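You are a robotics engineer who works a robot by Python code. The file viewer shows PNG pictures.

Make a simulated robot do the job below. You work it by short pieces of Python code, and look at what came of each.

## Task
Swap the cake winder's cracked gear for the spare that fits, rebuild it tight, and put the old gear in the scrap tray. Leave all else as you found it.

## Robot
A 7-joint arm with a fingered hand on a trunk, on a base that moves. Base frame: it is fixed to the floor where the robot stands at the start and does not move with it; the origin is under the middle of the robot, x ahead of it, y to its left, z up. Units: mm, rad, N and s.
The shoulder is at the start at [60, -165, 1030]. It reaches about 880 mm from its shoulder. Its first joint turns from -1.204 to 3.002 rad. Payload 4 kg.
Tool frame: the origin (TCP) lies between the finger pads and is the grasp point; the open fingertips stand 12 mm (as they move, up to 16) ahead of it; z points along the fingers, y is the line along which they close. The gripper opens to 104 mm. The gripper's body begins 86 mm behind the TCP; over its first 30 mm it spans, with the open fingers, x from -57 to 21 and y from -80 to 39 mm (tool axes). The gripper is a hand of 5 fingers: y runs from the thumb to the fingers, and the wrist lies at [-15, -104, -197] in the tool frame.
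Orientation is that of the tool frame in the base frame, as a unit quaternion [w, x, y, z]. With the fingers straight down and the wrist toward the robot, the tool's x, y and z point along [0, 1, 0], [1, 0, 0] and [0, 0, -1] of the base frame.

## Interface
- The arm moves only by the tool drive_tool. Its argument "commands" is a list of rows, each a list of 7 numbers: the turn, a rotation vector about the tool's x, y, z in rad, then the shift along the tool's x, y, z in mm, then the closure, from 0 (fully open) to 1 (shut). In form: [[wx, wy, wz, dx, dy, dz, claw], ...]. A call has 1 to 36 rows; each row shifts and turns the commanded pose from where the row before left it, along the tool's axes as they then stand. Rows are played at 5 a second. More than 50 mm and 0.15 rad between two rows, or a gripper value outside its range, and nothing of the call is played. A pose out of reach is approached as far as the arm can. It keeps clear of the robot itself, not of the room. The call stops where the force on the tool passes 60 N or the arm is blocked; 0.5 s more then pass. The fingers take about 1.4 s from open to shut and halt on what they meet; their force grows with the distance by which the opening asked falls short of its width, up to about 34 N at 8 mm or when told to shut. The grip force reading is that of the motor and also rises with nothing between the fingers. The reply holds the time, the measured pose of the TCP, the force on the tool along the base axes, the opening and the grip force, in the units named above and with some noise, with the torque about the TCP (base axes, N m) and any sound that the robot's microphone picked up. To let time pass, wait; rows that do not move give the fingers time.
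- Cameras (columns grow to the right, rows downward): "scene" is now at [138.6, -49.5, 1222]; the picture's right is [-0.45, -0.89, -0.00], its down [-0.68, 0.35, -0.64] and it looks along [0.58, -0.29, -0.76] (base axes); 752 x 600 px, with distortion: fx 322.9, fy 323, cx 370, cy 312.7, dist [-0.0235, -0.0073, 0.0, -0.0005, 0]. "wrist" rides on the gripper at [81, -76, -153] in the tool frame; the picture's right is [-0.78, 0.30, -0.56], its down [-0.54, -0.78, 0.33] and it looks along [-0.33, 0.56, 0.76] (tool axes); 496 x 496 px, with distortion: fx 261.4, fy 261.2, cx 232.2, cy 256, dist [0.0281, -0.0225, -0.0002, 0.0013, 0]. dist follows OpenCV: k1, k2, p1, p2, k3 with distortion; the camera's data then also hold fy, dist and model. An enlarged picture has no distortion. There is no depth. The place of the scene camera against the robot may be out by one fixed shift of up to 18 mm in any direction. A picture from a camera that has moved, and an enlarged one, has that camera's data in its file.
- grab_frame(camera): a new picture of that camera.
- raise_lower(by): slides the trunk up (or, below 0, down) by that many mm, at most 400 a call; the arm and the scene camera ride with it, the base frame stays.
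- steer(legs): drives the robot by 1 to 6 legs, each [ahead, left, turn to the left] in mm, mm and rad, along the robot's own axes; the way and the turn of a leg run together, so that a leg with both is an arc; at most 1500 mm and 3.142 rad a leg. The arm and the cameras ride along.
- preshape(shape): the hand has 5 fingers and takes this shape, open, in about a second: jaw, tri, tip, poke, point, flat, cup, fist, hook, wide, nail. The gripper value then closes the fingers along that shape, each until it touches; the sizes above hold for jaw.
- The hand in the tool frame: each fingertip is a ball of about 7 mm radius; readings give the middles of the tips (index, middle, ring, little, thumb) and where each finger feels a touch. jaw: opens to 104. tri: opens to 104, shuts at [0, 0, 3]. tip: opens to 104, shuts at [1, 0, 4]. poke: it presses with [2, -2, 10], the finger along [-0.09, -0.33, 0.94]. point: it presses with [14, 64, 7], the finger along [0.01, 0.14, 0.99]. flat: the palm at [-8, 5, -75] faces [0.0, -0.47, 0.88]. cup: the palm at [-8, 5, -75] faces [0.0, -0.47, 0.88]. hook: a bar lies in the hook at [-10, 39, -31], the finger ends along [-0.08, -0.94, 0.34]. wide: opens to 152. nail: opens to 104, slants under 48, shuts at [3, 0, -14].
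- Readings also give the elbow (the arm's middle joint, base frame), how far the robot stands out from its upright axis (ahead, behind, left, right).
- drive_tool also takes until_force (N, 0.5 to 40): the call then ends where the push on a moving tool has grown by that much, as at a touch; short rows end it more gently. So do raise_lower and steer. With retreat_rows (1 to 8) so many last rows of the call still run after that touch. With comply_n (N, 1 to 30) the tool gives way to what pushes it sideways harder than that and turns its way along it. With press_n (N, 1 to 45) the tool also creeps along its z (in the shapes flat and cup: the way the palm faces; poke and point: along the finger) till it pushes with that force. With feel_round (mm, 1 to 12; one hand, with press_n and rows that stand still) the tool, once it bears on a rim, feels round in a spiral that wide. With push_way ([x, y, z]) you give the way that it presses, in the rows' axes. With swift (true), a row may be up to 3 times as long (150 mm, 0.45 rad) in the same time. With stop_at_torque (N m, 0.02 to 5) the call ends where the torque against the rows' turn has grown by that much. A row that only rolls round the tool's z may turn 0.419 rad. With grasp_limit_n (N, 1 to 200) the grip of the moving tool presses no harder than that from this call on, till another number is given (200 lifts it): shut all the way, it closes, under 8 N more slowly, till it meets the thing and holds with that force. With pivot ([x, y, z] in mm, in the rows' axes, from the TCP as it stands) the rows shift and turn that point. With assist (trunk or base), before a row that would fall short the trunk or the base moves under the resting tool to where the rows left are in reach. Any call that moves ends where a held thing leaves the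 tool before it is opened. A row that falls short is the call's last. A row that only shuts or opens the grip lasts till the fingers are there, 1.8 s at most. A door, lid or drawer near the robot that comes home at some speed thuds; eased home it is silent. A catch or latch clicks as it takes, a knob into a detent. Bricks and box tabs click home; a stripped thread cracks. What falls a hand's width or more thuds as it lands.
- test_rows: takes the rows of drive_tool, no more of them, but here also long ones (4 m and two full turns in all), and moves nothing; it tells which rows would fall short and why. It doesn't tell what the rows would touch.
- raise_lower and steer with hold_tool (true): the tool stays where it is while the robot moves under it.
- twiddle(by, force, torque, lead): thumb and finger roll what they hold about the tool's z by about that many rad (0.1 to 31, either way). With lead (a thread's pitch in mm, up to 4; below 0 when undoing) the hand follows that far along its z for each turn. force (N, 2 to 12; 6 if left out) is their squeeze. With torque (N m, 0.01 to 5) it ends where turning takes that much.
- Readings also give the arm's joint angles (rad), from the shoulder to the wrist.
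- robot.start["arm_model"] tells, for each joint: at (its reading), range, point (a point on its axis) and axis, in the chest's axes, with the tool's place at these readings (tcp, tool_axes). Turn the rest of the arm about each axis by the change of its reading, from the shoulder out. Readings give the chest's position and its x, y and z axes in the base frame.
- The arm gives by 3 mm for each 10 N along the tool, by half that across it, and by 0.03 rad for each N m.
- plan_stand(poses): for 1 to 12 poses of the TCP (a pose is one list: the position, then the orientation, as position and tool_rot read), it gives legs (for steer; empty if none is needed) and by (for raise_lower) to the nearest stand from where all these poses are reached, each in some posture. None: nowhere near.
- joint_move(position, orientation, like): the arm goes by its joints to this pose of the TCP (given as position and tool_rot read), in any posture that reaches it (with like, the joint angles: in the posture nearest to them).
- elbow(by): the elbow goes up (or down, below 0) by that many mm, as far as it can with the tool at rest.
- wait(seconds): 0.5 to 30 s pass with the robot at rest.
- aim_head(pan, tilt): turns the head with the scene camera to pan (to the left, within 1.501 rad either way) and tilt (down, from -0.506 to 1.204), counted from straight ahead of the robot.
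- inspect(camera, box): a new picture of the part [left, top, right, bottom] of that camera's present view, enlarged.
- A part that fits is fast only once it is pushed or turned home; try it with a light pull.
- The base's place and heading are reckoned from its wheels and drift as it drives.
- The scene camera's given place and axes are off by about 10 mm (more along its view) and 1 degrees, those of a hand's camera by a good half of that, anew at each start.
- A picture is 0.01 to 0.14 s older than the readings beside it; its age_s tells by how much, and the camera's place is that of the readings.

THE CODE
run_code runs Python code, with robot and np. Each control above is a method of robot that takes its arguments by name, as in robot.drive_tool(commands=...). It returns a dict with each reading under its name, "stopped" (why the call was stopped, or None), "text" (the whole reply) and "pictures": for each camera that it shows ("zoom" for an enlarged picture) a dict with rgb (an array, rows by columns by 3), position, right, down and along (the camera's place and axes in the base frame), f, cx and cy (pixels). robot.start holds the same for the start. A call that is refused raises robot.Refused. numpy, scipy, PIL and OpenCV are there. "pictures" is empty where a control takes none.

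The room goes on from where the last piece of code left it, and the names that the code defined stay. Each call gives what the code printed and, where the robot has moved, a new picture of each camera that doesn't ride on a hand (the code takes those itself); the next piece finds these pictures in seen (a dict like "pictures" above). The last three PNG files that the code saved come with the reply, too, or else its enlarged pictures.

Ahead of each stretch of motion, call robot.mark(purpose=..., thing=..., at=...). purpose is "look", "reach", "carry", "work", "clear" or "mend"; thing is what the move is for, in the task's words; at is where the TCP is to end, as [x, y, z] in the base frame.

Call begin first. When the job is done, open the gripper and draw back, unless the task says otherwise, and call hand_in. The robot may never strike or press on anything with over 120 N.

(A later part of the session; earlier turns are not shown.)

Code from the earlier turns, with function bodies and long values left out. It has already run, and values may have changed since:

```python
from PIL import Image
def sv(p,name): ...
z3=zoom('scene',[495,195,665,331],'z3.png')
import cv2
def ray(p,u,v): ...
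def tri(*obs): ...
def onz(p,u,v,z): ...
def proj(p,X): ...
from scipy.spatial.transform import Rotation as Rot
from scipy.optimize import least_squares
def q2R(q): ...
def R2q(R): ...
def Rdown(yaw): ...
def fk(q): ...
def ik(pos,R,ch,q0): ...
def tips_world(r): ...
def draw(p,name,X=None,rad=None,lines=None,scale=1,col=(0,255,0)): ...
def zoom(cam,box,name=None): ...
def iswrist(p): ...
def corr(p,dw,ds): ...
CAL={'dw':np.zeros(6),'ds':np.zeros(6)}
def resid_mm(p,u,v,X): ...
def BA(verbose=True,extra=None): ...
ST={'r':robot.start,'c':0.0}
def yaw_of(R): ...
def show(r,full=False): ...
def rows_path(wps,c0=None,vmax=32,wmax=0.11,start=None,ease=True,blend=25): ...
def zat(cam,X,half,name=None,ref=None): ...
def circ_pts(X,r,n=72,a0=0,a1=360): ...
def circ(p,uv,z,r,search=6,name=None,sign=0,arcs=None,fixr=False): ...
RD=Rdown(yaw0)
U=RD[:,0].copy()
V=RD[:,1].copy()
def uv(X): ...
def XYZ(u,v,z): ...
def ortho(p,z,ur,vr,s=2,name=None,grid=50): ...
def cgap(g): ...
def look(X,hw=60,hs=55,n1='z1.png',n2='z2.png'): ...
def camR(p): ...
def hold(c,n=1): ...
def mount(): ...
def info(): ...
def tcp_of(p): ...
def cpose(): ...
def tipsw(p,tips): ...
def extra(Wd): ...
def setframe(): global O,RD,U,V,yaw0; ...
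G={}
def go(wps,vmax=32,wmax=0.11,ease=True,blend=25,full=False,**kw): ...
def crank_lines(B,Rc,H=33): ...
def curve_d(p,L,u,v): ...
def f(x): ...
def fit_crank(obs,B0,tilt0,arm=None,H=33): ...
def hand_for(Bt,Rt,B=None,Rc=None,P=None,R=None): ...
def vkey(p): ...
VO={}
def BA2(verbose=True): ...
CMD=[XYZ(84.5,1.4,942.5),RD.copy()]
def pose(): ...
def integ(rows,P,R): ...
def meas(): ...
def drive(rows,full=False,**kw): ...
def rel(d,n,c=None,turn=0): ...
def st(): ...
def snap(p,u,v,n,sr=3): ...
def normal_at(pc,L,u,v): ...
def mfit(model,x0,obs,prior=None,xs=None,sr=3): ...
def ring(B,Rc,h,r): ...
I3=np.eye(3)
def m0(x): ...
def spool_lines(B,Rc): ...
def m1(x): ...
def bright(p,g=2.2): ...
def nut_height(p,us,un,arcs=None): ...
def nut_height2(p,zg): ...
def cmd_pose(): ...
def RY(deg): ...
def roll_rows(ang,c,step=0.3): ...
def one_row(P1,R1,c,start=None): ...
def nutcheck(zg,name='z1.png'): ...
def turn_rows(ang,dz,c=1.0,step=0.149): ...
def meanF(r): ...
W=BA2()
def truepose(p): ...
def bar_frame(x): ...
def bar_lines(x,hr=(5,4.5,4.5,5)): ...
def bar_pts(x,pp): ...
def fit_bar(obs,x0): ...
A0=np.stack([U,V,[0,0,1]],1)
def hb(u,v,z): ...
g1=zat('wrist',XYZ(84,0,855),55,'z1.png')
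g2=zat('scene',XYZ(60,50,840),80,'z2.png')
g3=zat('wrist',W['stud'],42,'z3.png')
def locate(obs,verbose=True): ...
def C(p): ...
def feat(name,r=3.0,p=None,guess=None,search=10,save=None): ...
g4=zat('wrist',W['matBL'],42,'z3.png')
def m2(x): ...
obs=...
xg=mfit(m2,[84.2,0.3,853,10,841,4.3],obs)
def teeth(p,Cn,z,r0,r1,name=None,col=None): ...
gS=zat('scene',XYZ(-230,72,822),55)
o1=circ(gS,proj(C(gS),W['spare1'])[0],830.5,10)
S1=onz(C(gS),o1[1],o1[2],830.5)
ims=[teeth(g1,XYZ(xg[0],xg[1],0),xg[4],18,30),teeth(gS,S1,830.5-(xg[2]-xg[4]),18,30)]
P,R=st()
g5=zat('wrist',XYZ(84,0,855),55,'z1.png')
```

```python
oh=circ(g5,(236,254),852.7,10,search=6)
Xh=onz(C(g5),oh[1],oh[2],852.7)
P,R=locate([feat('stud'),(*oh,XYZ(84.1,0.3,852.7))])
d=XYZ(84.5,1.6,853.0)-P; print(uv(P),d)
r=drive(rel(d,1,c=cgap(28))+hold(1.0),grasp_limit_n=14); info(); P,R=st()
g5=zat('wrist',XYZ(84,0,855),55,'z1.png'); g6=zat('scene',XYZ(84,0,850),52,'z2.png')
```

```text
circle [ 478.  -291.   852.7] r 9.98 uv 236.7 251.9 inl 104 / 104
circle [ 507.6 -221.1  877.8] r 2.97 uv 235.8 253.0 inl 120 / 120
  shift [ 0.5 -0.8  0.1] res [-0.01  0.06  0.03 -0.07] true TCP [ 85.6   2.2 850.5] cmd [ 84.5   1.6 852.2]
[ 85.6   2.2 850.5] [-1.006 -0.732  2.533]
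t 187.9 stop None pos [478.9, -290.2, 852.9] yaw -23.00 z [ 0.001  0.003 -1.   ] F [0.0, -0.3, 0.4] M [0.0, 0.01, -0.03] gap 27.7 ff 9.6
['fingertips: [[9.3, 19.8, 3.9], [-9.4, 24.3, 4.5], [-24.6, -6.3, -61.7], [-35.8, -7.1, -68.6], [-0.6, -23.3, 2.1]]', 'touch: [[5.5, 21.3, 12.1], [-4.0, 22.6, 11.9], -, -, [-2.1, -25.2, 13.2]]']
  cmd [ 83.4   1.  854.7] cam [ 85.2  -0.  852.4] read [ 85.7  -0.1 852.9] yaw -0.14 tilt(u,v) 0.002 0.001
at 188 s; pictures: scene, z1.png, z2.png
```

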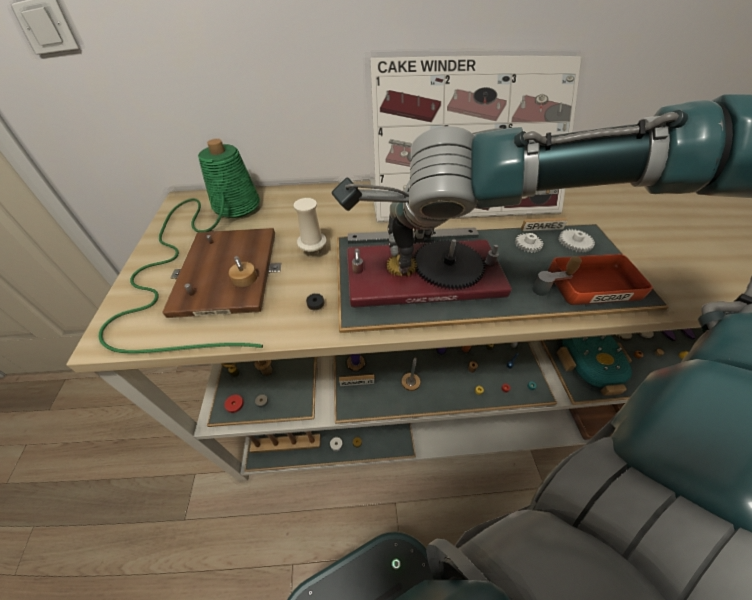

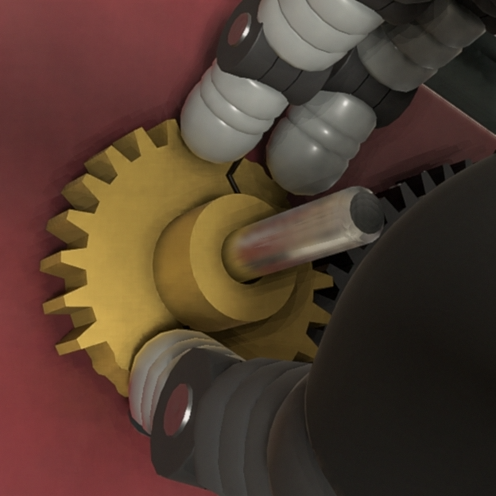

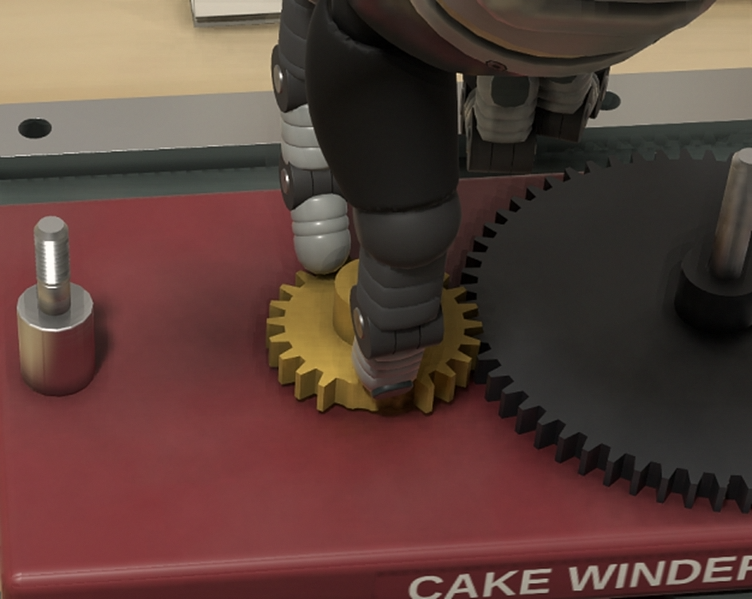

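```python
robot.mark(purpose='mend',thing='cracked gear',at=XYZ(84.5,1.6,854.5).round(0).tolist())
r=drive(hold(cgap(40))+rel([0,0,1.6],1,c=cgap(38))); info(); st()
P,R=locate([feat('stud'),feat('matBL') if False else feat('sh84',search=5)])
r=drive(hold(1.0),grasp_limit_n=14); info(); P,R=st()
g5=zat('wrist',XYZ(84,0,855),55,'z1.png'); g6=zat('scene',XYZ(84,0,850),52,'z2.png')
```

```text
t 189.4 stop None pos [479.3, -291.1, 854.4] yaw -23.00 z [ 0.001  0.003 -1.   ] F [0.2, 0.0, 0.4] M [-0.02, -0.04, -0.01] gap 36.0 ff 0.0
['fingertips: [[9.3, 25.6, 3.7], [-8.2, 26.0, 3.9], [-25.6, -6.7, -54.5], [-37.4, -9.0, -62.2], [0.4, -24.6, 2.6]]']
  cmd [ 83.4   1.  856.3] cam [ 85.    1.2 854.8] read [ 85.1   0.6 854.4] yaw -0.14 tilt(u,v) -0.000 0.000
circle [ 507.8 -221.6  877.8] r 2.98 uv 241.0 251.4 inl 120 / 120
circle [ 478.2 -291.7  885.9] r 2.98 uv 249.7 255.2 inl 115 / 115
  shift [ 0.5 -0.4 -0.5] res [ 0.03  0.04 -0.02 -0.04] true TCP [ 84.8   1.9 854.4] cmd [ 83.4   1.  856.3]
t 190.9 stop None pos [479.3, -290.7, 854.4] yaw -23.00 z [ 0.001  0.003 -1.   ] F [-0.1, 1.1, 0.1] M [0.01, 0.0, 0.01] gap 11.9 ff 14.4
['mean force: [-0.02, 0.0, 0.15]', 'fingertips: [[9.1, 8.9, 4.0], [-9.0, 10.9, 4.2], [-24.8, -6.8, -57.2], [-35.3, -8.1, -63.1], [0.0, -16.0, 3.0]]', 'touch: [[6.2, 4.5, 3.9], [-6.5, 6.7, 3.8], -, -, [0.3, -10.4, 2.8]]']
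  cmd [ 83.4   1.  856.3] cam [ 85.3   1.1 854.8] read [ 85.4   0.5 854.4] yaw -0.11 tilt(u,v) 0.000 0.000
at 191 s; pictures: scene, z1.png, z2.png
```

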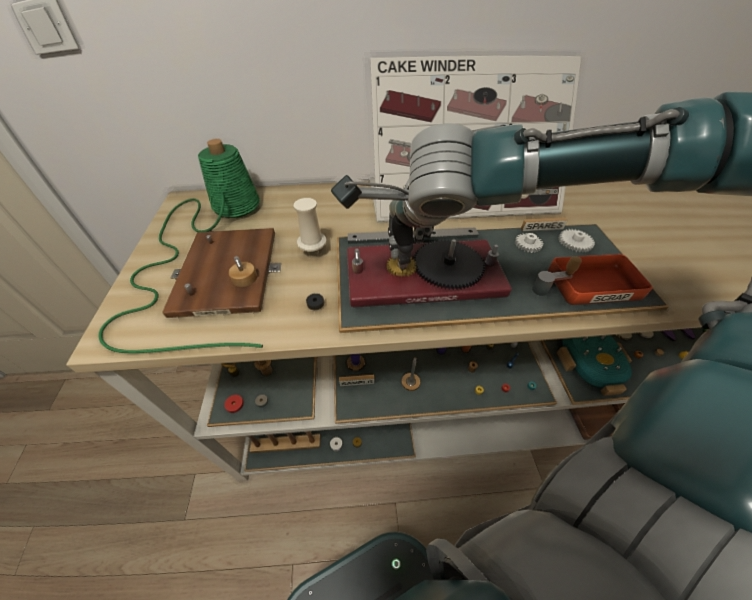

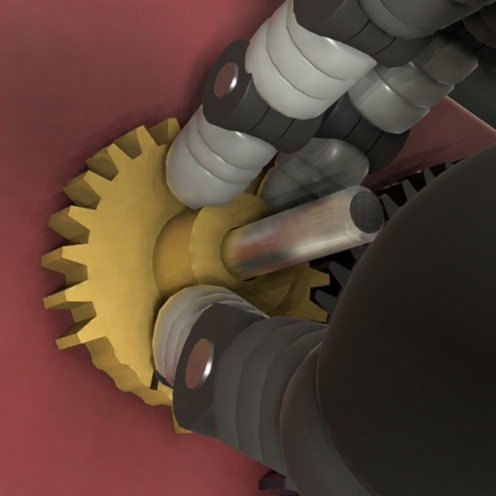

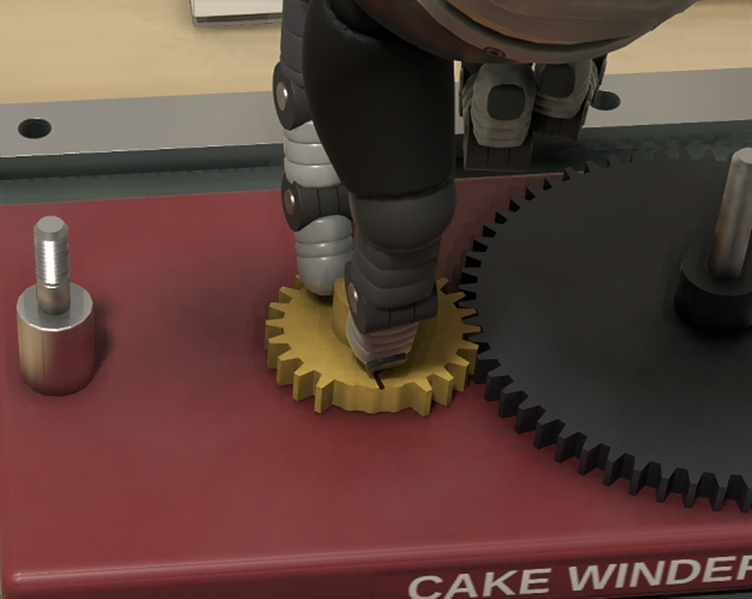

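```python
CMD[0]=XYZ(84.8,1.9,854.6)
print('tray rim',[uv(onz(C(z3),u,v,837)).tolist() for u,v in [(247,289),(543,272),(675,415),(345,440)]])
robot.mark(purpose='carry',thing='cracked gear',at=XYZ(-266,-42,835).round(0).tolist())
r=drive(rel([0,0,8],2)+rel([0,0,56],8),until_force=8); st(); info()
assert not r['stopped'] and r['finger_gap']>6
r=go([(XYZ(-266,-42,925),RD,1.0),(XYZ(-266,-42,845),RD,1.0)],vmax=32,blend=38); P,R=st(); info()
g5=zat('wrist',P,85,'z1.png'); g6=zat('scene',P,70,'z2.png')
```

```text
tray rim [[-193.4, -2.0, 837.0], [-324.6, -2.5, 837.0], [-325.6, -88.8, 837.0], [-191.6, -90.5, 837.0]]
t 193.9 stop None pos [479.6, -291.5, 919.8] yaw -23.00 z [ 0.001  0.003 -1.   ] F [0.7, 0.4, -0.3] M [0.01, -0.03, 0.02] gap 10.6 ff 13.7
  cmd [ 84.8   1.9 918.6] cam [ 84.3   0.6 920. ] read [ 84.8   1.1 919.8] yaw -0.27 tilt(u,v) 0.001 0.001
['fingertips: [[9.1, 8.9, 4.0], [-9.0, 10.9, 4.2], [-25.3, -4.5, -64.9], [-36.8, -5.6, -71.4], [0.0, -16.0, 3.0]]', 'touch: [[5.6, 5.5, 4.2], [-5.9, 6.7, 4.5], -, -, [-0.5, -10.4, 2.8]]']
t 197.6 stop None pos [302.0, -597.4, 845.7] yaw -23.00 z [ 0.001  0.003 -1.   ] F [-0.8, 0.9, -0.4] M [0.0, -0.02, 0.01] gap 10.6 ff 13.8
  cmd [-266.  -42.  845.] cam [-266.5  -43.6  844.5] read [-266.1  -43.3  845.7] yaw -0.09 tilt(u,v) -0.001 0.001
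['fingertips: [[9.1, 8.9, 4.0], [-9.0, 10.9, 4.2], [-25.3, -4.5, -64.9], [-36.8, -5.6, -71.4], [0.7, -15.8, 1.9]]', 'touch: [[6.1, 5.0, 3.6], [-5.4, 7.0, 4.9], -, -, [-0.1, -10.2, 2.6]]']
at 198 s; pictures: scene, z1.png, z2.png
```

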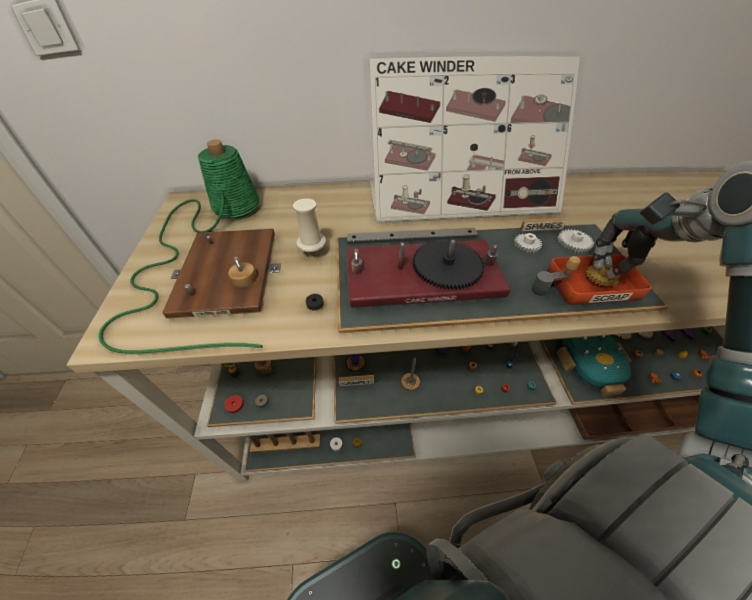

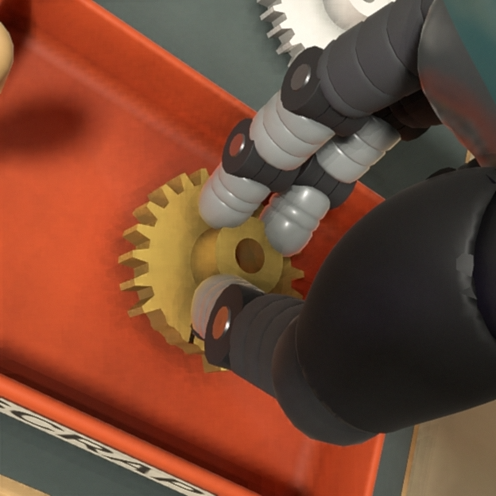

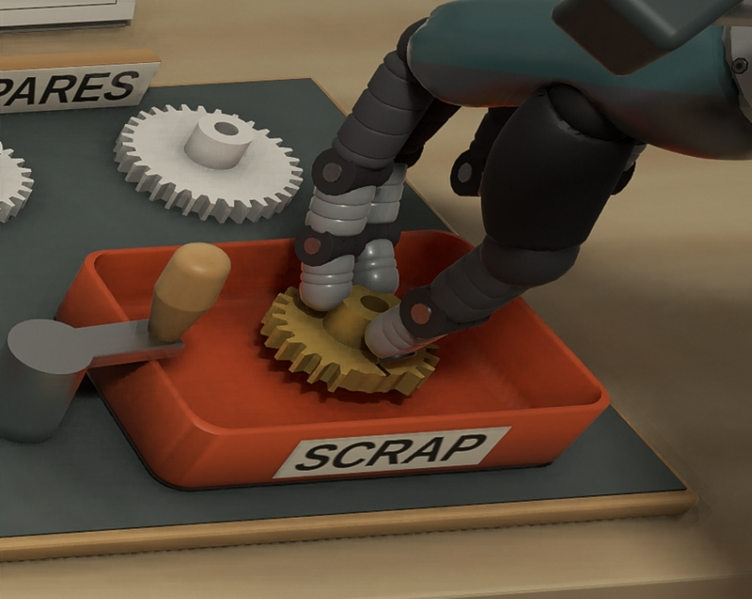

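```python
r=drive(rel([0,0,-16],7),until_force=1.5); st()
robot.mark(purpose='clear',thing='cracked gear',at=(CMD[0]+[0,0,50]).round(0).tolist())
r=drive(hold(cgap(30))); 
robot.mark(purpose='reach',thing='spare gear',at=XYZ(-184,73,832).round(0).tolist())
r=go([(XYZ(-266,-42,888),RD,cgap(36)),(XYZ(-184,73,888),RD,cgap(36)),(XYZ(-184,73,858),RD,cgap(36))],vmax=26,blend=22); P,R=st(); info()
g5=zat('wrist',XYZ(-184,72,828),55,'z1.png'); g6=zat('scene',XYZ(-225,20,825),70,'z2.png'); g7=zat('wrist',W['pin'],42,'z3.png')
```

```text
t 199.4 stop stopped in row 7: the force on the tool changed by as much as was asked; the commanded pose now lies on the row's line, as far along as the tool got pos [302.6, -597.9, 836.0] yaw -23.00 z [ 0.001  0.003 -1.   ] F [-0.2, 0.2, 0.4] M [-0.04, 0.0, 0.0] gap 10.6 ff 13.7
  cmd [-266.  -42.  837.] cam [-266.4  -42.5  838. ] read [-266.3  -42.6  836. ] yaw -0.11 tilt(u,v) 0.001 0.002
t 200.9 stop None pos [301.6, -597.8, 836.0] yaw -23.00 z [ 0.001  0.003 -1.   ] F [0.5, 0.0, 0.5] M [-0.02, -0.04, -0.01] gap 30.4 ff 0.1
t 203.8 stop None pos [442.0, -566.1, 857.6] yaw -23.00 z [-0.001  0.002 -1.   ] F [0.8, 0.3, -0.9] M [0.01, 0.01, 0.01] gap 34.5 ff 0.1
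  cmd [-184.   73.  858.] cam [-182.7   75.6  856.8] read [-182.7   73.4  857.6] yaw -0.02 tilt(u,v) 0.001 0.002
['fingertips: [[8.8, 23.5, 3.9], [-9.2, 24.9, 3.6], [-24.9, -6.9, -56.1], [-38.0, -8.6, -61.4], [-1.3, -24.9, 2.5]]']
at 204 s; pictures: scene, z1.png, z2.png, z3.png
```

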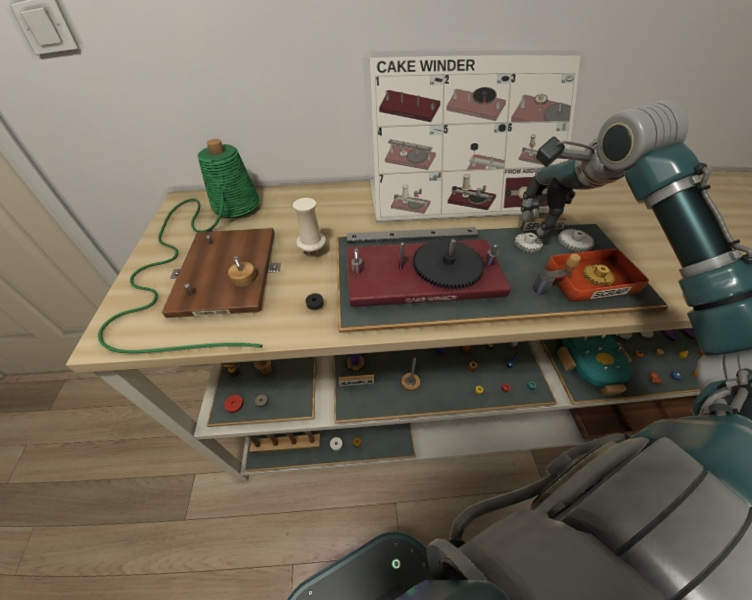

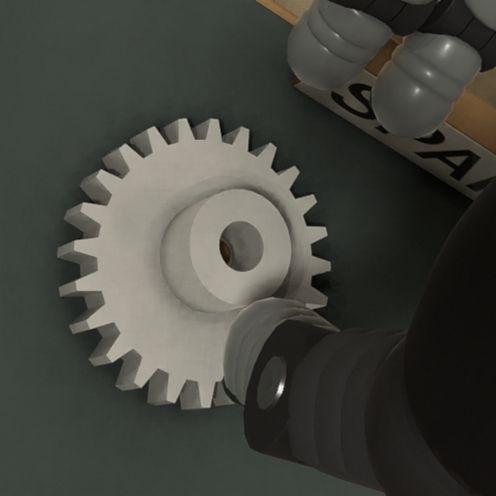

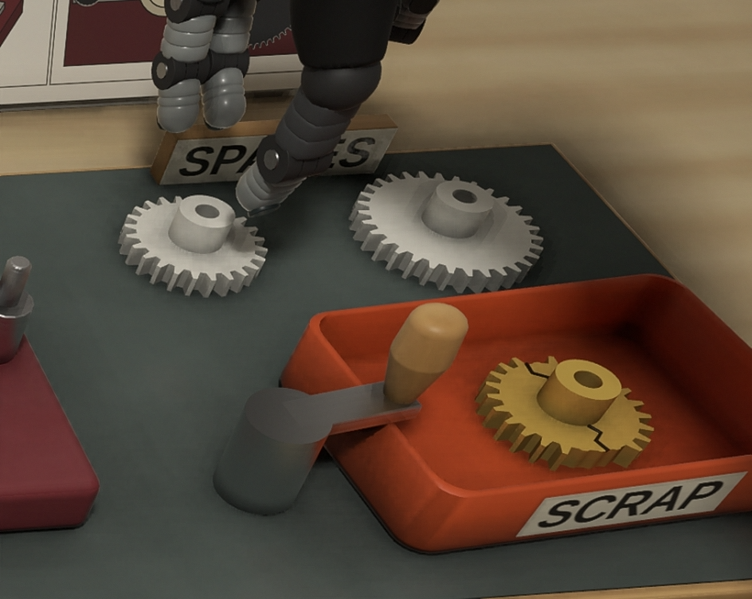

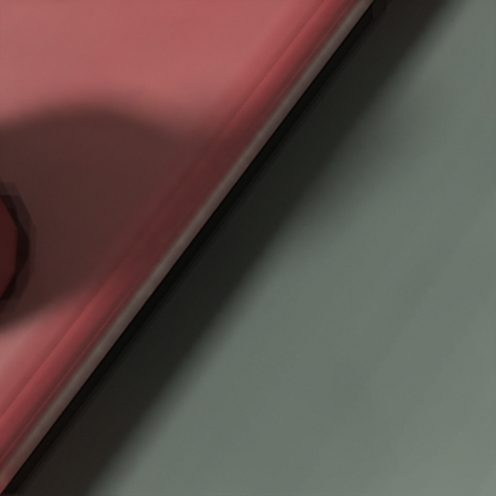

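```python
t3=zat('scene',XYZ(-240,-35,825),70,'z1.png')
old=[uv(onz(C(z3),u,v,837)) for u,v in [(247,289),(543,272),(675,415),(345,440)]]
Lo=[np.array([XYZ(*o) for o in old+old[:1]])]+crank_lines(*G['crank_B'])
draw(C(t3),'z1.png',lines=Lo,scale=1.5)
wf=robot.grab_frame(camera='wrist')['pictures']['wrist']; draw(wf,'z2.png',scale=2)
```

```text
at 204 s; pictures: z1.png, z2.png
```

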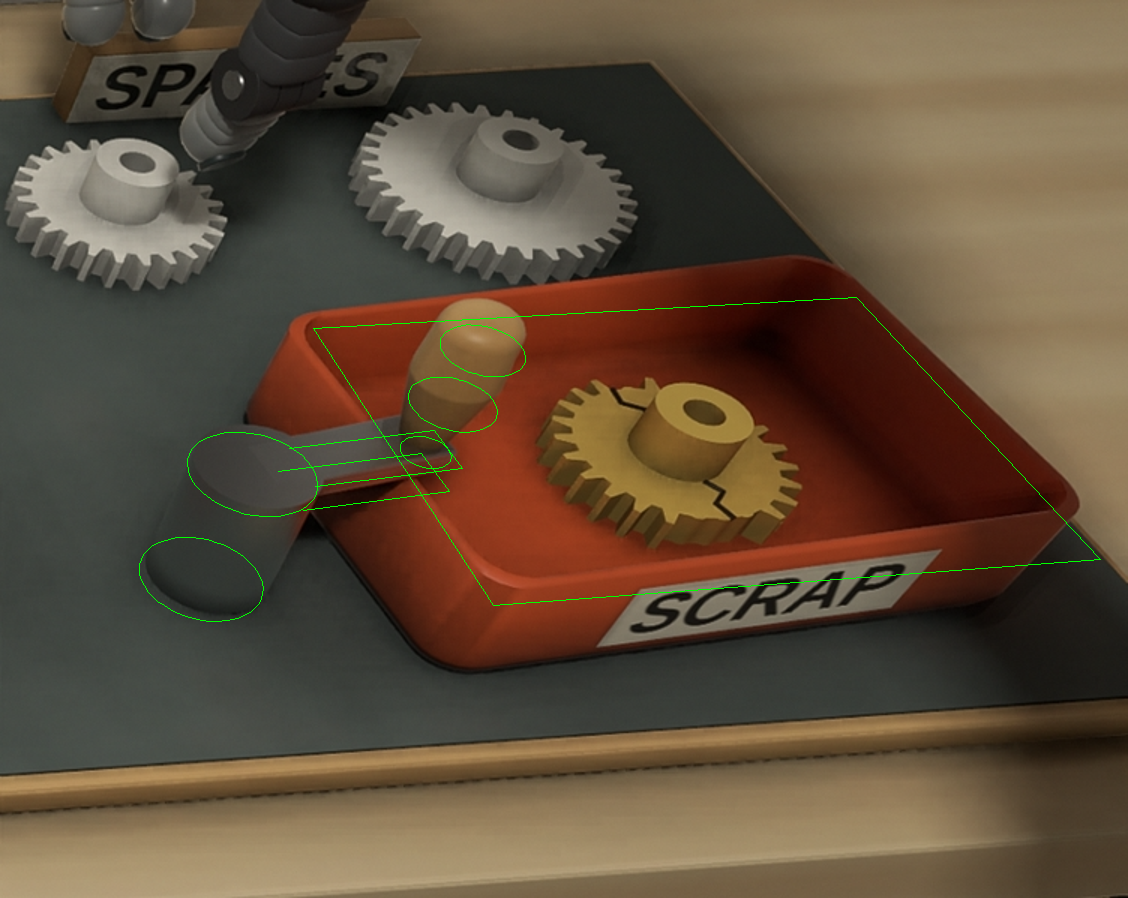

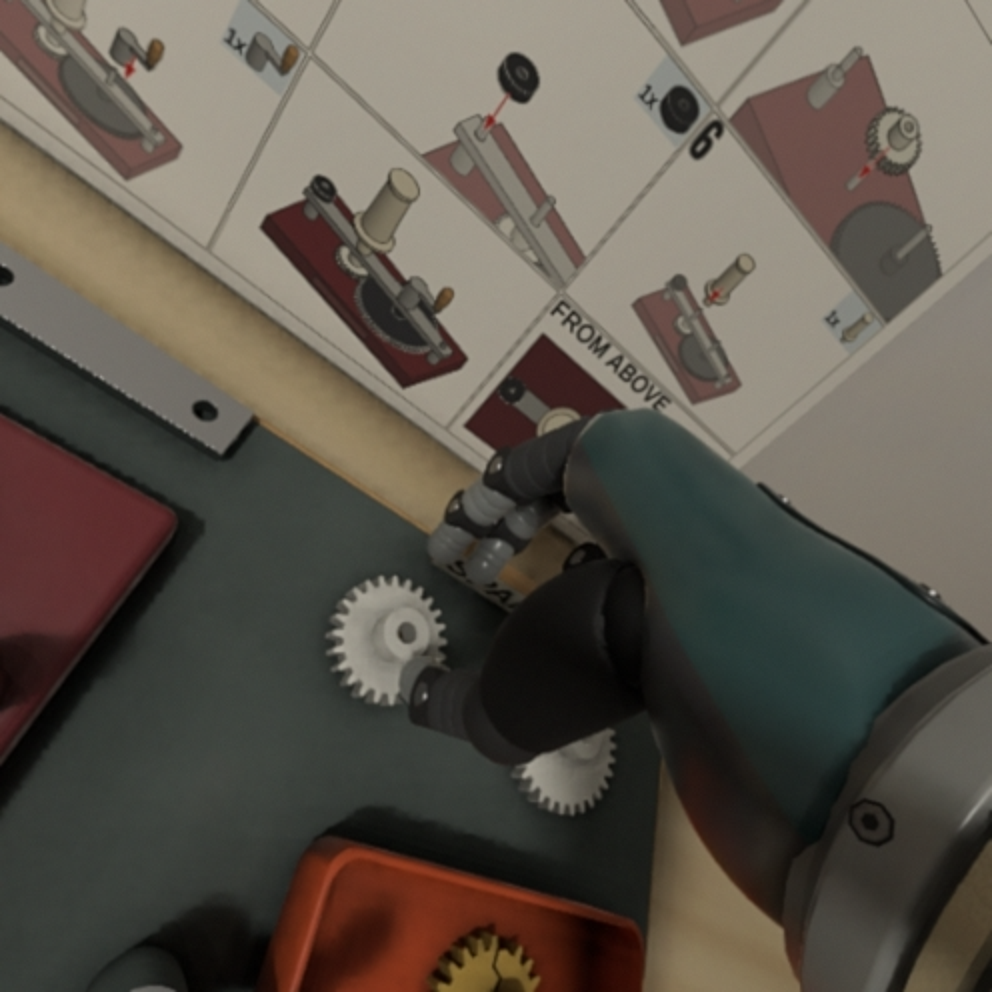

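```python
def gear_lines(B,Rc,ph=7.5):
    """B: centre of the hub's top"""
    L=[ring(B,Rc,0,10),ring(B,Rc,0,4.35),ring(B,Rc,-12.05,10),ring(B,Rc,-12.05,26),ring(B,Rc,-12.05,21.6),ring(B,Rc,-21,26)]
    return L
def gear_outline(B,Rc,ph,h=-12.05,N=24,rr=21.6,rt=26.0,wr=4.3,wt=1.2):
    a=[];r_=[]
    for k in range(N):
        c=ph+k*360/N
        a+=[c-wr,c-wt,c+wt,c+wr]; r_+=[rr,rt,rt,rr]
    a=np.radians(a+[a[0]]); r_=np.array(r_+[rr])
    return np.array(B)+np.stack([r_*np.cos(a),r_*np.sin(a),0*a+h],1)@(Rc@A0).T
def edge_fit(p,model,x0,xs,masks,prior=None,srs=(5,3,2),step=1):
    """samples the model's lines, snaps to edges, refits. masks(p,i,uv)->bool array"""
    ps=p if isinstance(p,list) else [p]; x=np.array(x0,float)
    for sr in srs:
        data=[]
        for p in ps:
            pc=C(p); L=model(x)
            for i,l in enumerate(L):
                q=proj(pc,l); mid=(q[1:]+q[:-1])/2; t=q[1:]-q[:-1]; ln=np.linalg.norm(t,axis=1); n=np.stack([t[:,1],-t[:,0]],1)/(ln[:,None]+1e-9)
                ok=masks(p,i,mid)&(ln>0.3)&(mid.min(1)>3)&(mid[:,0]<p['rgb'].shape[1]-4)&(mid[:,1]<p['rgb'].shape[0]-4)
                idx=np.nonzero(ok)[0]
                if len(idx): data.append((pc,i,idx,n[idx],np.array([snap(p,*mid[j],n[j],sr) for j in idx])))
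        def f(x):
            L=model(x); r=[]
            for pc,i,idx,n,e in data:
                q=proj(pc,L[i]); mid=(q[1:]+q[:-1])/2; r.append(((mid[idx]-e)*n).sum(1))
            if prior: r.append(prior(x))
            return np.concatenate(r)
        s=least_squares(f,x,x_scale=xs,loss='cauchy',f_scale=0.7); x=s.x
    print('  edge fit n',len(s.fun),'inl',(np.abs(s.fun)<1).sum(),'med %.2f'%np.median(np.abs(s.fun)))
    return x
def gmodel(x):
    B=XYZ(*x[:3]); Rc=Rot.from_rotvec(x[4]*U+x[5]*V).as_matrix()
    return [ring(B,Rc,0,10),ring(B,Rc,0,4.35),gear_outline(B,Rc,x[3])]
from matplotlib.path import Path as MP
```

```text
Traceback (most recent call last):
  File "code70", line 36, in <module>
    from matplotlib.path import Path as MP
ModuleNotFoundError: No module named 'matplotlib'
at 204 s; pictures: none, as the robot has not moved
```

```python
def outside(polys):
    def g(uv_):
        ok=np.ones(len(uv_),bool)
        for pl in polys:
            c=np.array(pl,np.float32); ok&=np.array([cv2.pointPolygonTest(c,(float(a),float(b)),False)<0 for a,b in uv_])
        return ok
    return g
g5=zat('wrist',XYZ(-184,72,826),50)
oh=circ(g5,proj(C(g5),XYZ(-183,73,830.5))[0],830.5,10,search=14); Xh=uv(onz(C(g5),oh[1],oh[2],830.5))
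tt=proj(C(g5),tipsw(g5,ST['r']['fingertips'])[4])[0]; print(tt)
thumb=[(tt[0]-65,tt[1]-30),(tt[0]-20,tt[1]-70),(496,tt[1]-50),(496,496),(tt[0]-65,496)]
mk=outside([thumb])
xg=edge_fit(g5,gmodel,[*Xh,7.5,0,0],[1,1,1,2,.02,.02],lambda p,i,q:mk(q),prior=lambda x:np.array([x[4]/0.002,x[5]/0.002]))
P,R=truepose(g5); print(xg,'TCP',uv(P),'gear in tool',(R.T@(XYZ(*xg[:3])-P)).round(1))
draw(C(g5),'z1.png',lines=gmodel(xg),scale=1.5)
```

```text
circle [ 440.5 -564.5  830.5] r 9.92 uv 250.6 240.4 inl 110 / 118
[291.638 358.449]
  edge fit n 260 inl 236 med 0.24
[-182.371   71.827  829.26     7.212   -0.       0.   ] TCP [-182.7   75.6  856.8] gear in tool [ 0.2 -3.8 27.6]
at 204 s; pictures: z1.png
```

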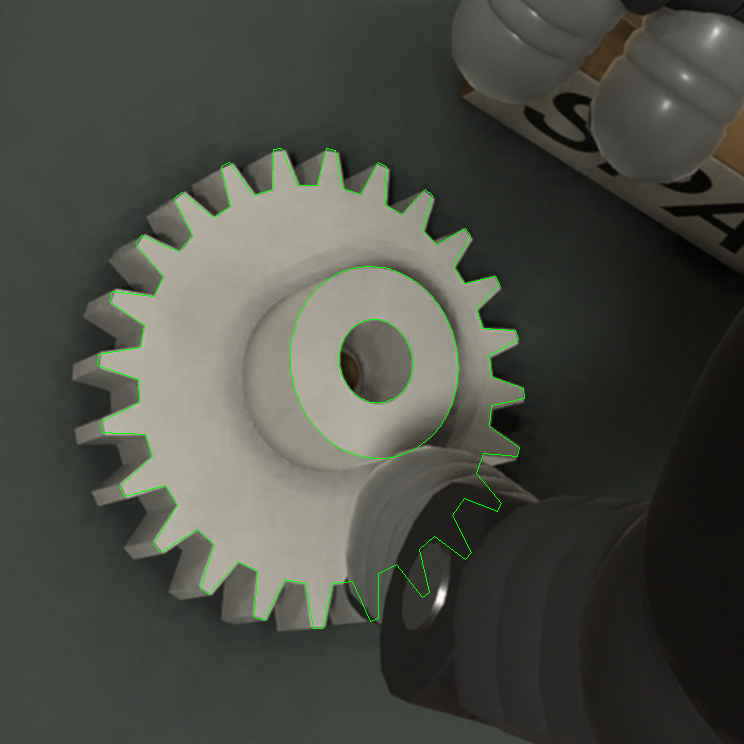

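```python
mk1=outside([[(245,325),(496,300),(496,496),(245,496)],[(215,225),(330,185),(496,200),(496,320),(230,275)],[(100,315),(185,365),(175,410),(90,340)],[(240,140),(285,170),(250,200)]])
x1=edge_fit(g1,gmodel,[84.1,0.3,852.7,7.5,0,0],[1,1,1,2,.02,.02],lambda p,i,q:mk1(q),prior=lambda x:np.array([x[4]/0.002,x[5]/0.002])); print(x1)
dz=852.7-x1[2]; o_=C(g5)['position']; Xg=XYZ(*xg[:3]); Xg=o_+(Xg-o_)*(1-dz/(C(g1)['position'][2]-852.7))
gt=R.T@(Xg-P); print('gear in tool',gt.round(1))
d=R@(gt-np.array([-0.3,-1.4,1.5])); print(d)
CMD[0]=XYZ(-184.2,71.4,830.3)-R@gt; print(uv(CMD[0]))
r=go([(CMD[0]+d,RD,cgap(32))],vmax=10); st(); info()
g5=zat('wrist',CMD[0]+[0,0,-6],50,'z1.png')
```

```text
edge fit n 151 inl 133 med 0.25
[ 83.921   0.431 852.503   7.792   0.     -0.001]
gear in tool [ 0.3 -3.9 27.4]
[ -1.973   1.545 -25.899]
[-184.6   75.2  857.7]
t 205.3 stop None pos [440.2, -564.6, 830.9] yaw -23.00 z [ 0.002  0.001 -1.   ] F [-0.7, 0.9, 0.8] M [-0.02, -0.01, -0.01] gap 32.9 ff 0.1
  cmd [-183.9   72.8  831.8] cam [-183.5   69.8  830.6] read [-182.1   71.2  830.9] yaw -0.06 tilt(u,v) 0.000 0.003
['fingertips: [[8.8, 23.5, 3.9], [-8.4, 23.0, 4.5], [-24.9, -6.9, -56.1], [-38.0, -8.6, -61.4], [-0.1, -24.2, 3.0]]', 'touch: [-, [-9.8, 42.1, 0.2], -, -, -]']
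at 205 s; pictures: scene, z1.png
```

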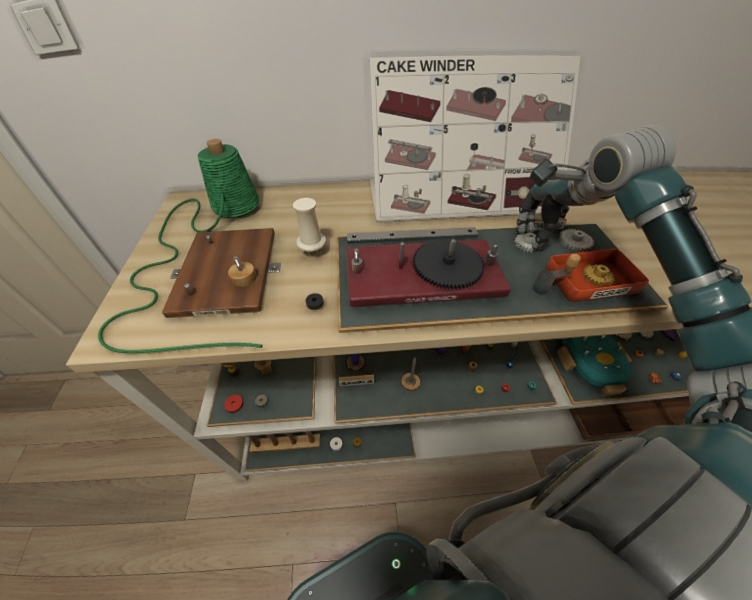

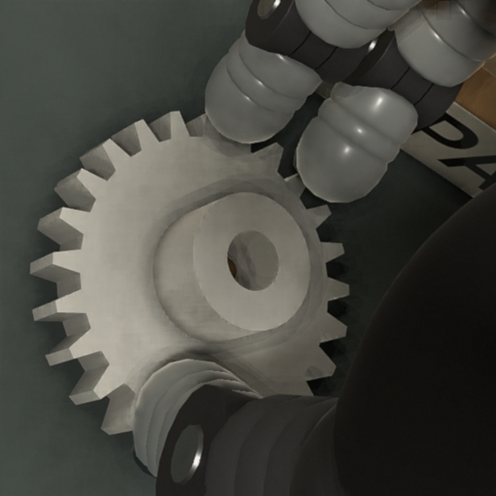

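```python
def fingermask(p,extra=[]):
    T_=proj(C(p),tipsw(p,ST['r']['fingertips'])+VO.get(vkey(p),0)); k=p['f']/1300.
    t=T_[4]; i_=T_[0]; m=T_[1]
    polys=[[(t[0]-68*k,t[1]-25*k),(t[0]-25*k,t[1]-68*k),(t[0]+60*k,t[1]-55*k),(t[0]+140*k,t[1]-40*k),(t[0]+200*k,t[1]-170*k),(496,t[1]-260*k),(496,496),(t[0]-68*k,496)],
           [(i_[0]-52*k,i_[1]+15*k),(i_[0]-15*k,i_[1]+54*k),(m[0]-15*k,m[1]+54*k),(m[0]+40*k,m[1]+45*k),(496,0),(i_[0]-20*k,0)]]
    return outside(polys+extra)
def fit_gear(p,x0,free=False,name='z1.png',ps=None):
    mk=fingermask(p)
    x=edge_fit(p,gmodel,x0,[1,1,1,2,.02,.02],lambda p,i,q:mk(q),prior=lambda x:np.array([x[4],x[5]])/(0.1 if free else 0.002),srs=(8,5,3,2))
    P,R=truepose(p); print('  gear',x[:4].round(1),'tilt about u,v deg',np.degrees(x[4:]).round(1),'in tool',(R.T@(XYZ(*x[:3])-P)).round(1))
    if name: draw(C(p),name,lines=gmodel(x),scale=1.5)
    return x
Xh=uv(onz(C(g5),252,260,829.3))
xg=fit_gear(g5,[*Xh,7.3,0,0])
g6=zat('scene',XYZ(-205,85,825),52,'z2.png')
```

```text
edge fit n 247 inl 225 med 0.24
  gear [-183.3   69.4  829.6    7.2] tilt about u,v deg [ 0. -0.] in tool [ 0.2 -0.3  0.9]
at 205 s; pictures: z1.png, z2.png
```

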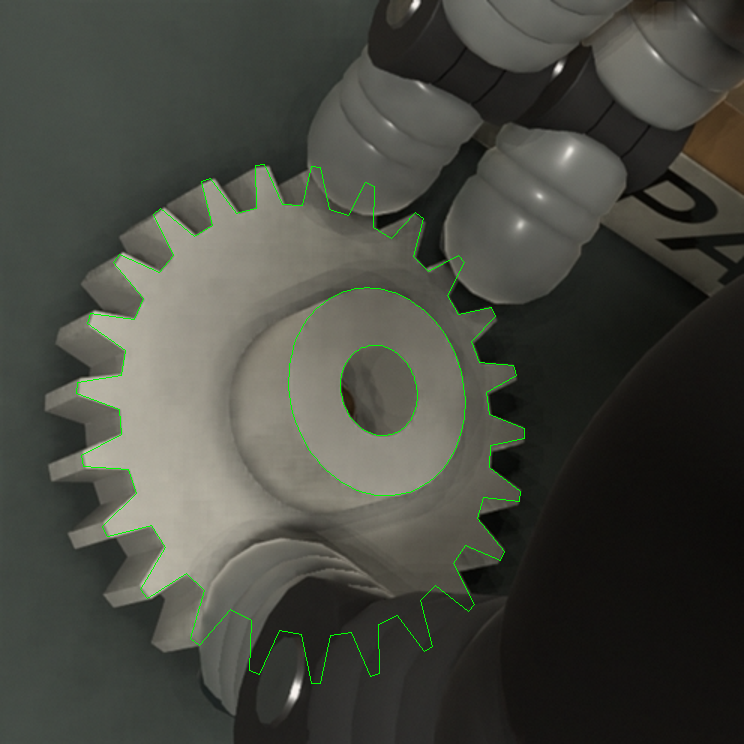

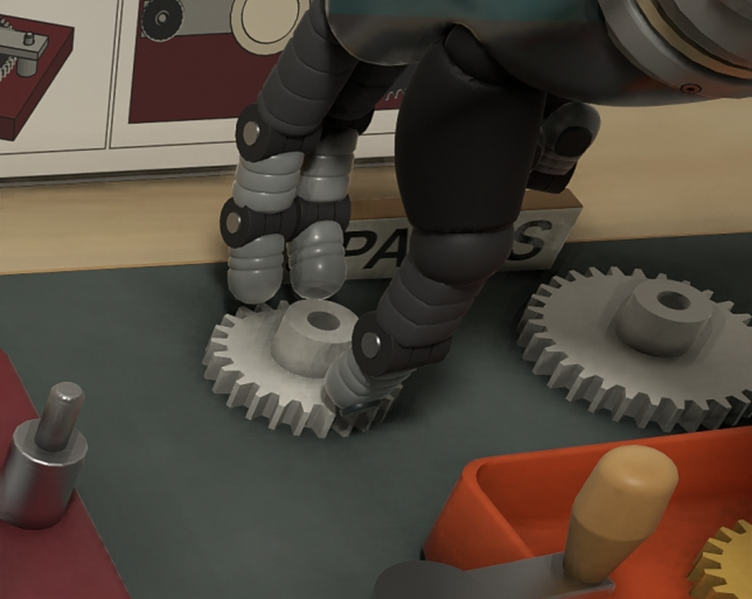

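```python
r=drive(rel([0,0,0.6],1,c=cgap(26))+hold(1.0),grasp_limit_n=16); info(); st()
g5=zat('wrist',CMD[0]+[0,0,-6],50)
xg=fit_gear(g5,[*uv(tcp_of(g5)[0]+R@np.array([0,-1.3,1.5])),7.3,0,0],free=True)
```

```text
t 207.2 stop None pos [438.6, -565.3, 831.9] yaw -23.00 z [ 0.001  0.003 -1.   ] F [-0.6, 2.1, 0.6] M [-0.02, 0.01, -0.03] gap 17.2 ff 16.0
['fingertips: [[8.4, 12.5, 3.7], [-8.9, 13.2, 2.9], [-25.3, -7.0, -60.8], [-36.1, -7.5, -67.3], [0.8, -12.6, 2.0]]', 'touch: [[6.4, 8.9, 3.2], [-6.3, 9.1, 1.6], -, -, [-0.1, -8.2, 2.2]]']
  cmd [-183.9   72.8  832.4] cam [-183.9   69.4  830.8] read [-183.3   70.   831.9] yaw -0.06 tilt(u,v) 0.001 0.002
  edge fit n 117 inl 93 med 0.05
  gear [-184.5   68.7  828.     6.6] tilt about u,v deg [-1.8 -0.2] in tool [-0.6 -0.7  2.8]
at 207 s; pictures: scene, z1.png
```

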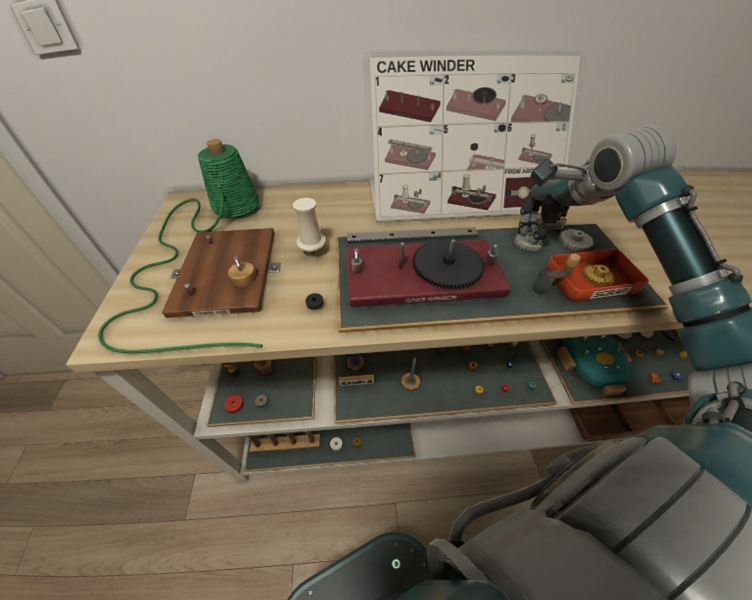

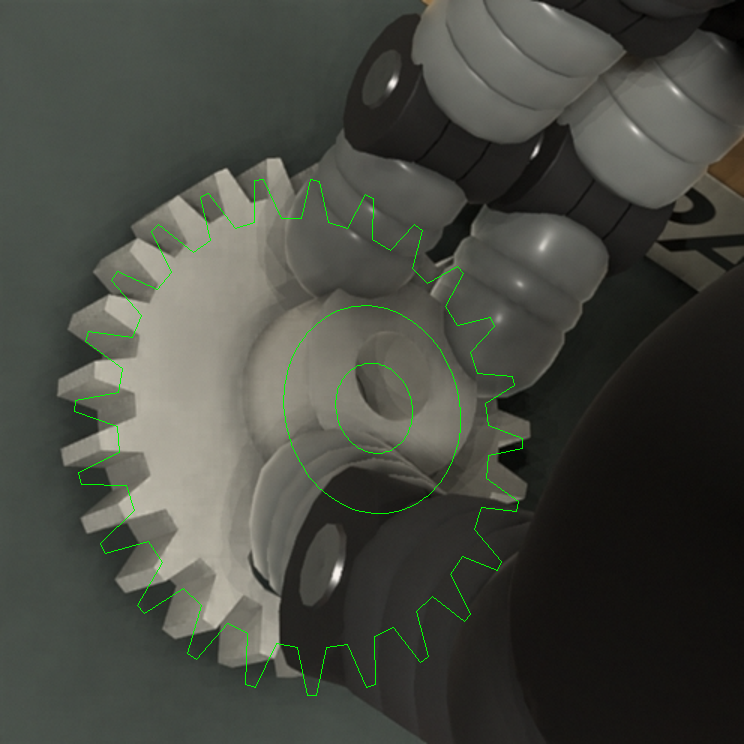

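```python
robot.mark(purpose='carry',thing='spare gear',at=XYZ(84.3,0.5,854).round(0).tolist())
r=drive(rel([0,0,14],3),until_force=8); st(); info()
assert not r['stopped'] and r['finger_gap']>6
r=go([(XYZ(-184,71,928),RD,1.0),(XYZ(84.3,0.5,928),RD,1.0),(XYZ(84.3,0.5,915),RD,1.0)],vmax=30,blend=35); P,R=st(); info()
h1=zat('wrist',P+[0,0,-10],55,'z1.png'); h2=zat('scene',XYZ(70,0,875),60,'z2.png'); h3=zat('wrist',XYZ(65,0,850),55,'z3.png')
```

```text
t 208.2 stop None pos [439.2, -565.8, 846.7] yaw -23.00 z [ 0.001  0.003 -1.   ] F [0.6, 0.7, -0.1] M [-0.01, -0.02, 0.01] gap 17.2 ff 16.0
  cmd [-183.9   72.8  846.4] cam [-184.3   69.9  845. ] read [-183.6   70.7  846.7] yaw -0.13 tilt(u,v) 0.001 0.001
['fingertips: [[8.2, 14.8, 3.6], [-10.4, 12.5, 2.5], [-24.9, -4.3, -66.1], [-36.8, -6.8, -70.6], [0.8, -12.6, 2.0]]', 'touch: [[5.6, 9.6, 2.2], [-6.0, 9.2, 1.5], -, -, [0.7, -7.5, 1.8]]']
t 211.6 stop None pos [477.4, -288.2, 913.0] yaw -23.00 z [-0.002  0.003 -1.   ] F [0.4, 0.4, -0.4] M [-0.02, -0.02, 0.06] gap 13.8 ff 15.7
  cmd [ 84.3   0.5 915. ] cam [ 86.8  -2.1 914.2] read [ 87.   -2.3 913. ] yaw -0.08 tilt(u,v) 0.000 -0.001
['fingertips: [[7.7, 13.2, 3.9], [-8.5, 13.6, 2.9], [-25.3, -3.6, -65.5], [-36.8, -6.8, -70.6], [0.1, -11.3, 2.0]]', 'touch: [[6.4, 10.4, 3.6], [-7.5, 8.1, 2.8], -, -, [0.8, -6.9, 2.1]]']
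at 212 s; pictures: scene, z1.png, z2.png, z3.png
```

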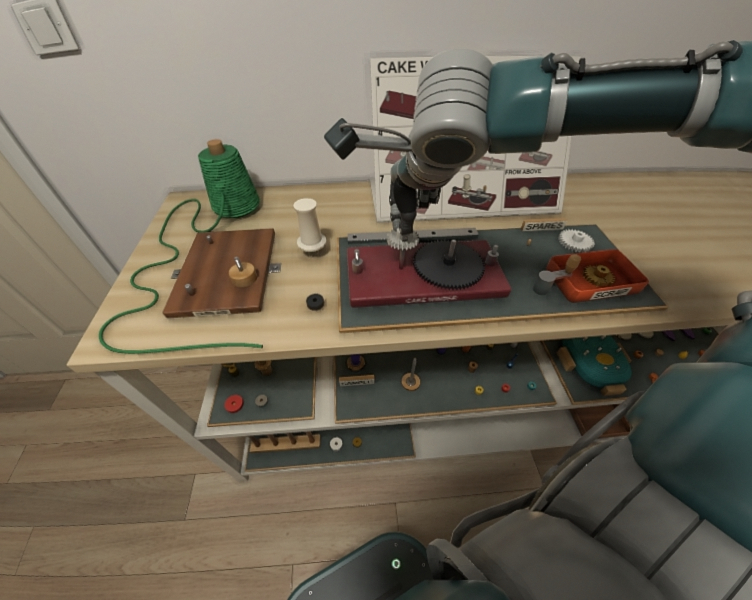

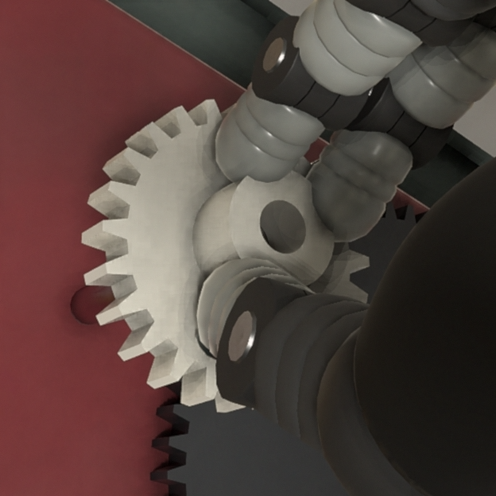

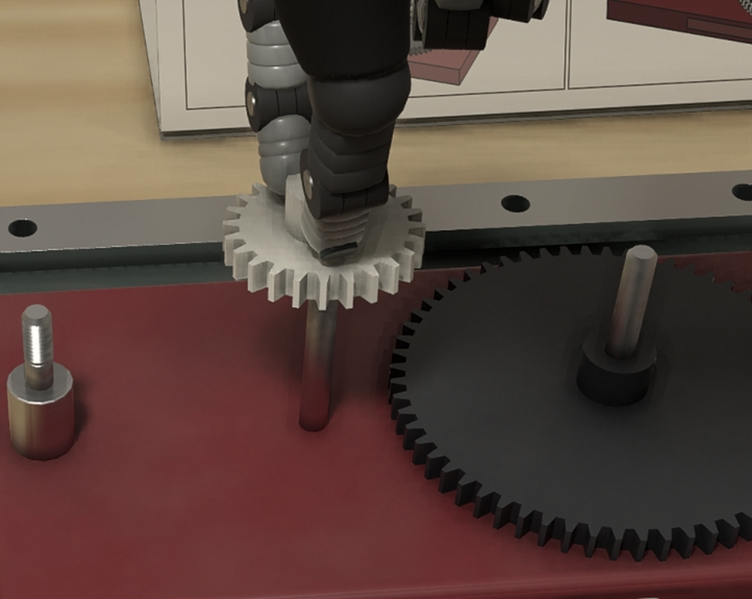

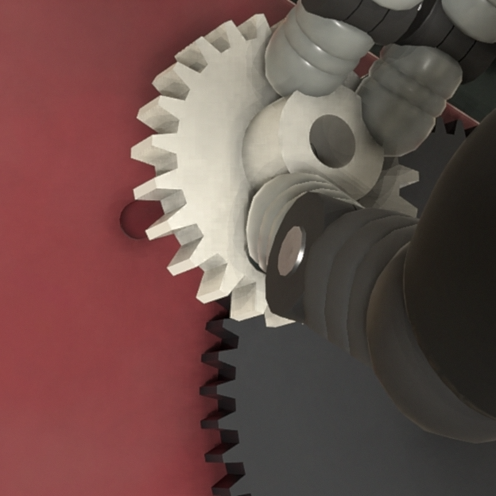

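```python
W['sh0']=XYZ(0,0,885.9)
def matfeat(save=None):
    p=zat('wrist',W['matBL'],42,save); return p
def C(p):
    q=corr(p,CAL['dw'],CAL['ds']); q['position']=q['position']+VO.get(vkey(p),0); return q
def locate_scene(names=('stud','sh0','pin'),verbose=True):
    obs=[]
    for n in names:
        p=zat('scene',W[n],52); q=proj(corr(p,CAL['dw'],CAL['ds']),W[n])[0]
        VO.pop(vkey(p),None)
        o=circ(p,q,W[n][2],3,search=4); obs.append((*o,W[n]))
    cs=[corr(o[0],CAL['dw'],CAL['ds']) for o in obs]
    def f(d):
        r=[d/0.8]
        for c,(p,u,v,X) in zip(cs,obs):
            q=dict(c); q['position']=q['position']+d; r.append(resid_mm(q,u,v,X)/0.25)
        return np.concatenate(r)
    s=least_squares(f,np.zeros(3)); VO[vkey(obs[0][0])]=s.x; print('  scene shift',s.x.round(1),(s.fun[3:]*.25).round(2))
locate_scene()
fs=feat('stud',save='z1.png')
pm_=matfeat('z2.png'); print(proj(C(pm_),W['matBL']))
h4=zat('wrist',XYZ(160,112,818),42)
```

```text
circle [ 508.2 -221.8  877.8] r 2.98 uv 374.1 297.2 inl 120 / 120
circle [ 445.8 -369.7  885.9] r 2.98 uv 372.8 303.1 inl 111 / 112
circle [ 416.3 -440.   869.9] r 2.98 uv 372.3 298.1 inl 113 / 114
  scene shift [ 0.5 -0.2 -0.6] [ 0.19 -0.14 -0.09  0.05 -0.11  0.1 ]
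circle [ 508.2 -221.2  877.8] r 2.98 uv 239.8 244.9 inl 120 / 120
[[246.402 249.769]]
at 212 s; pictures: z1.png, z2.png
```

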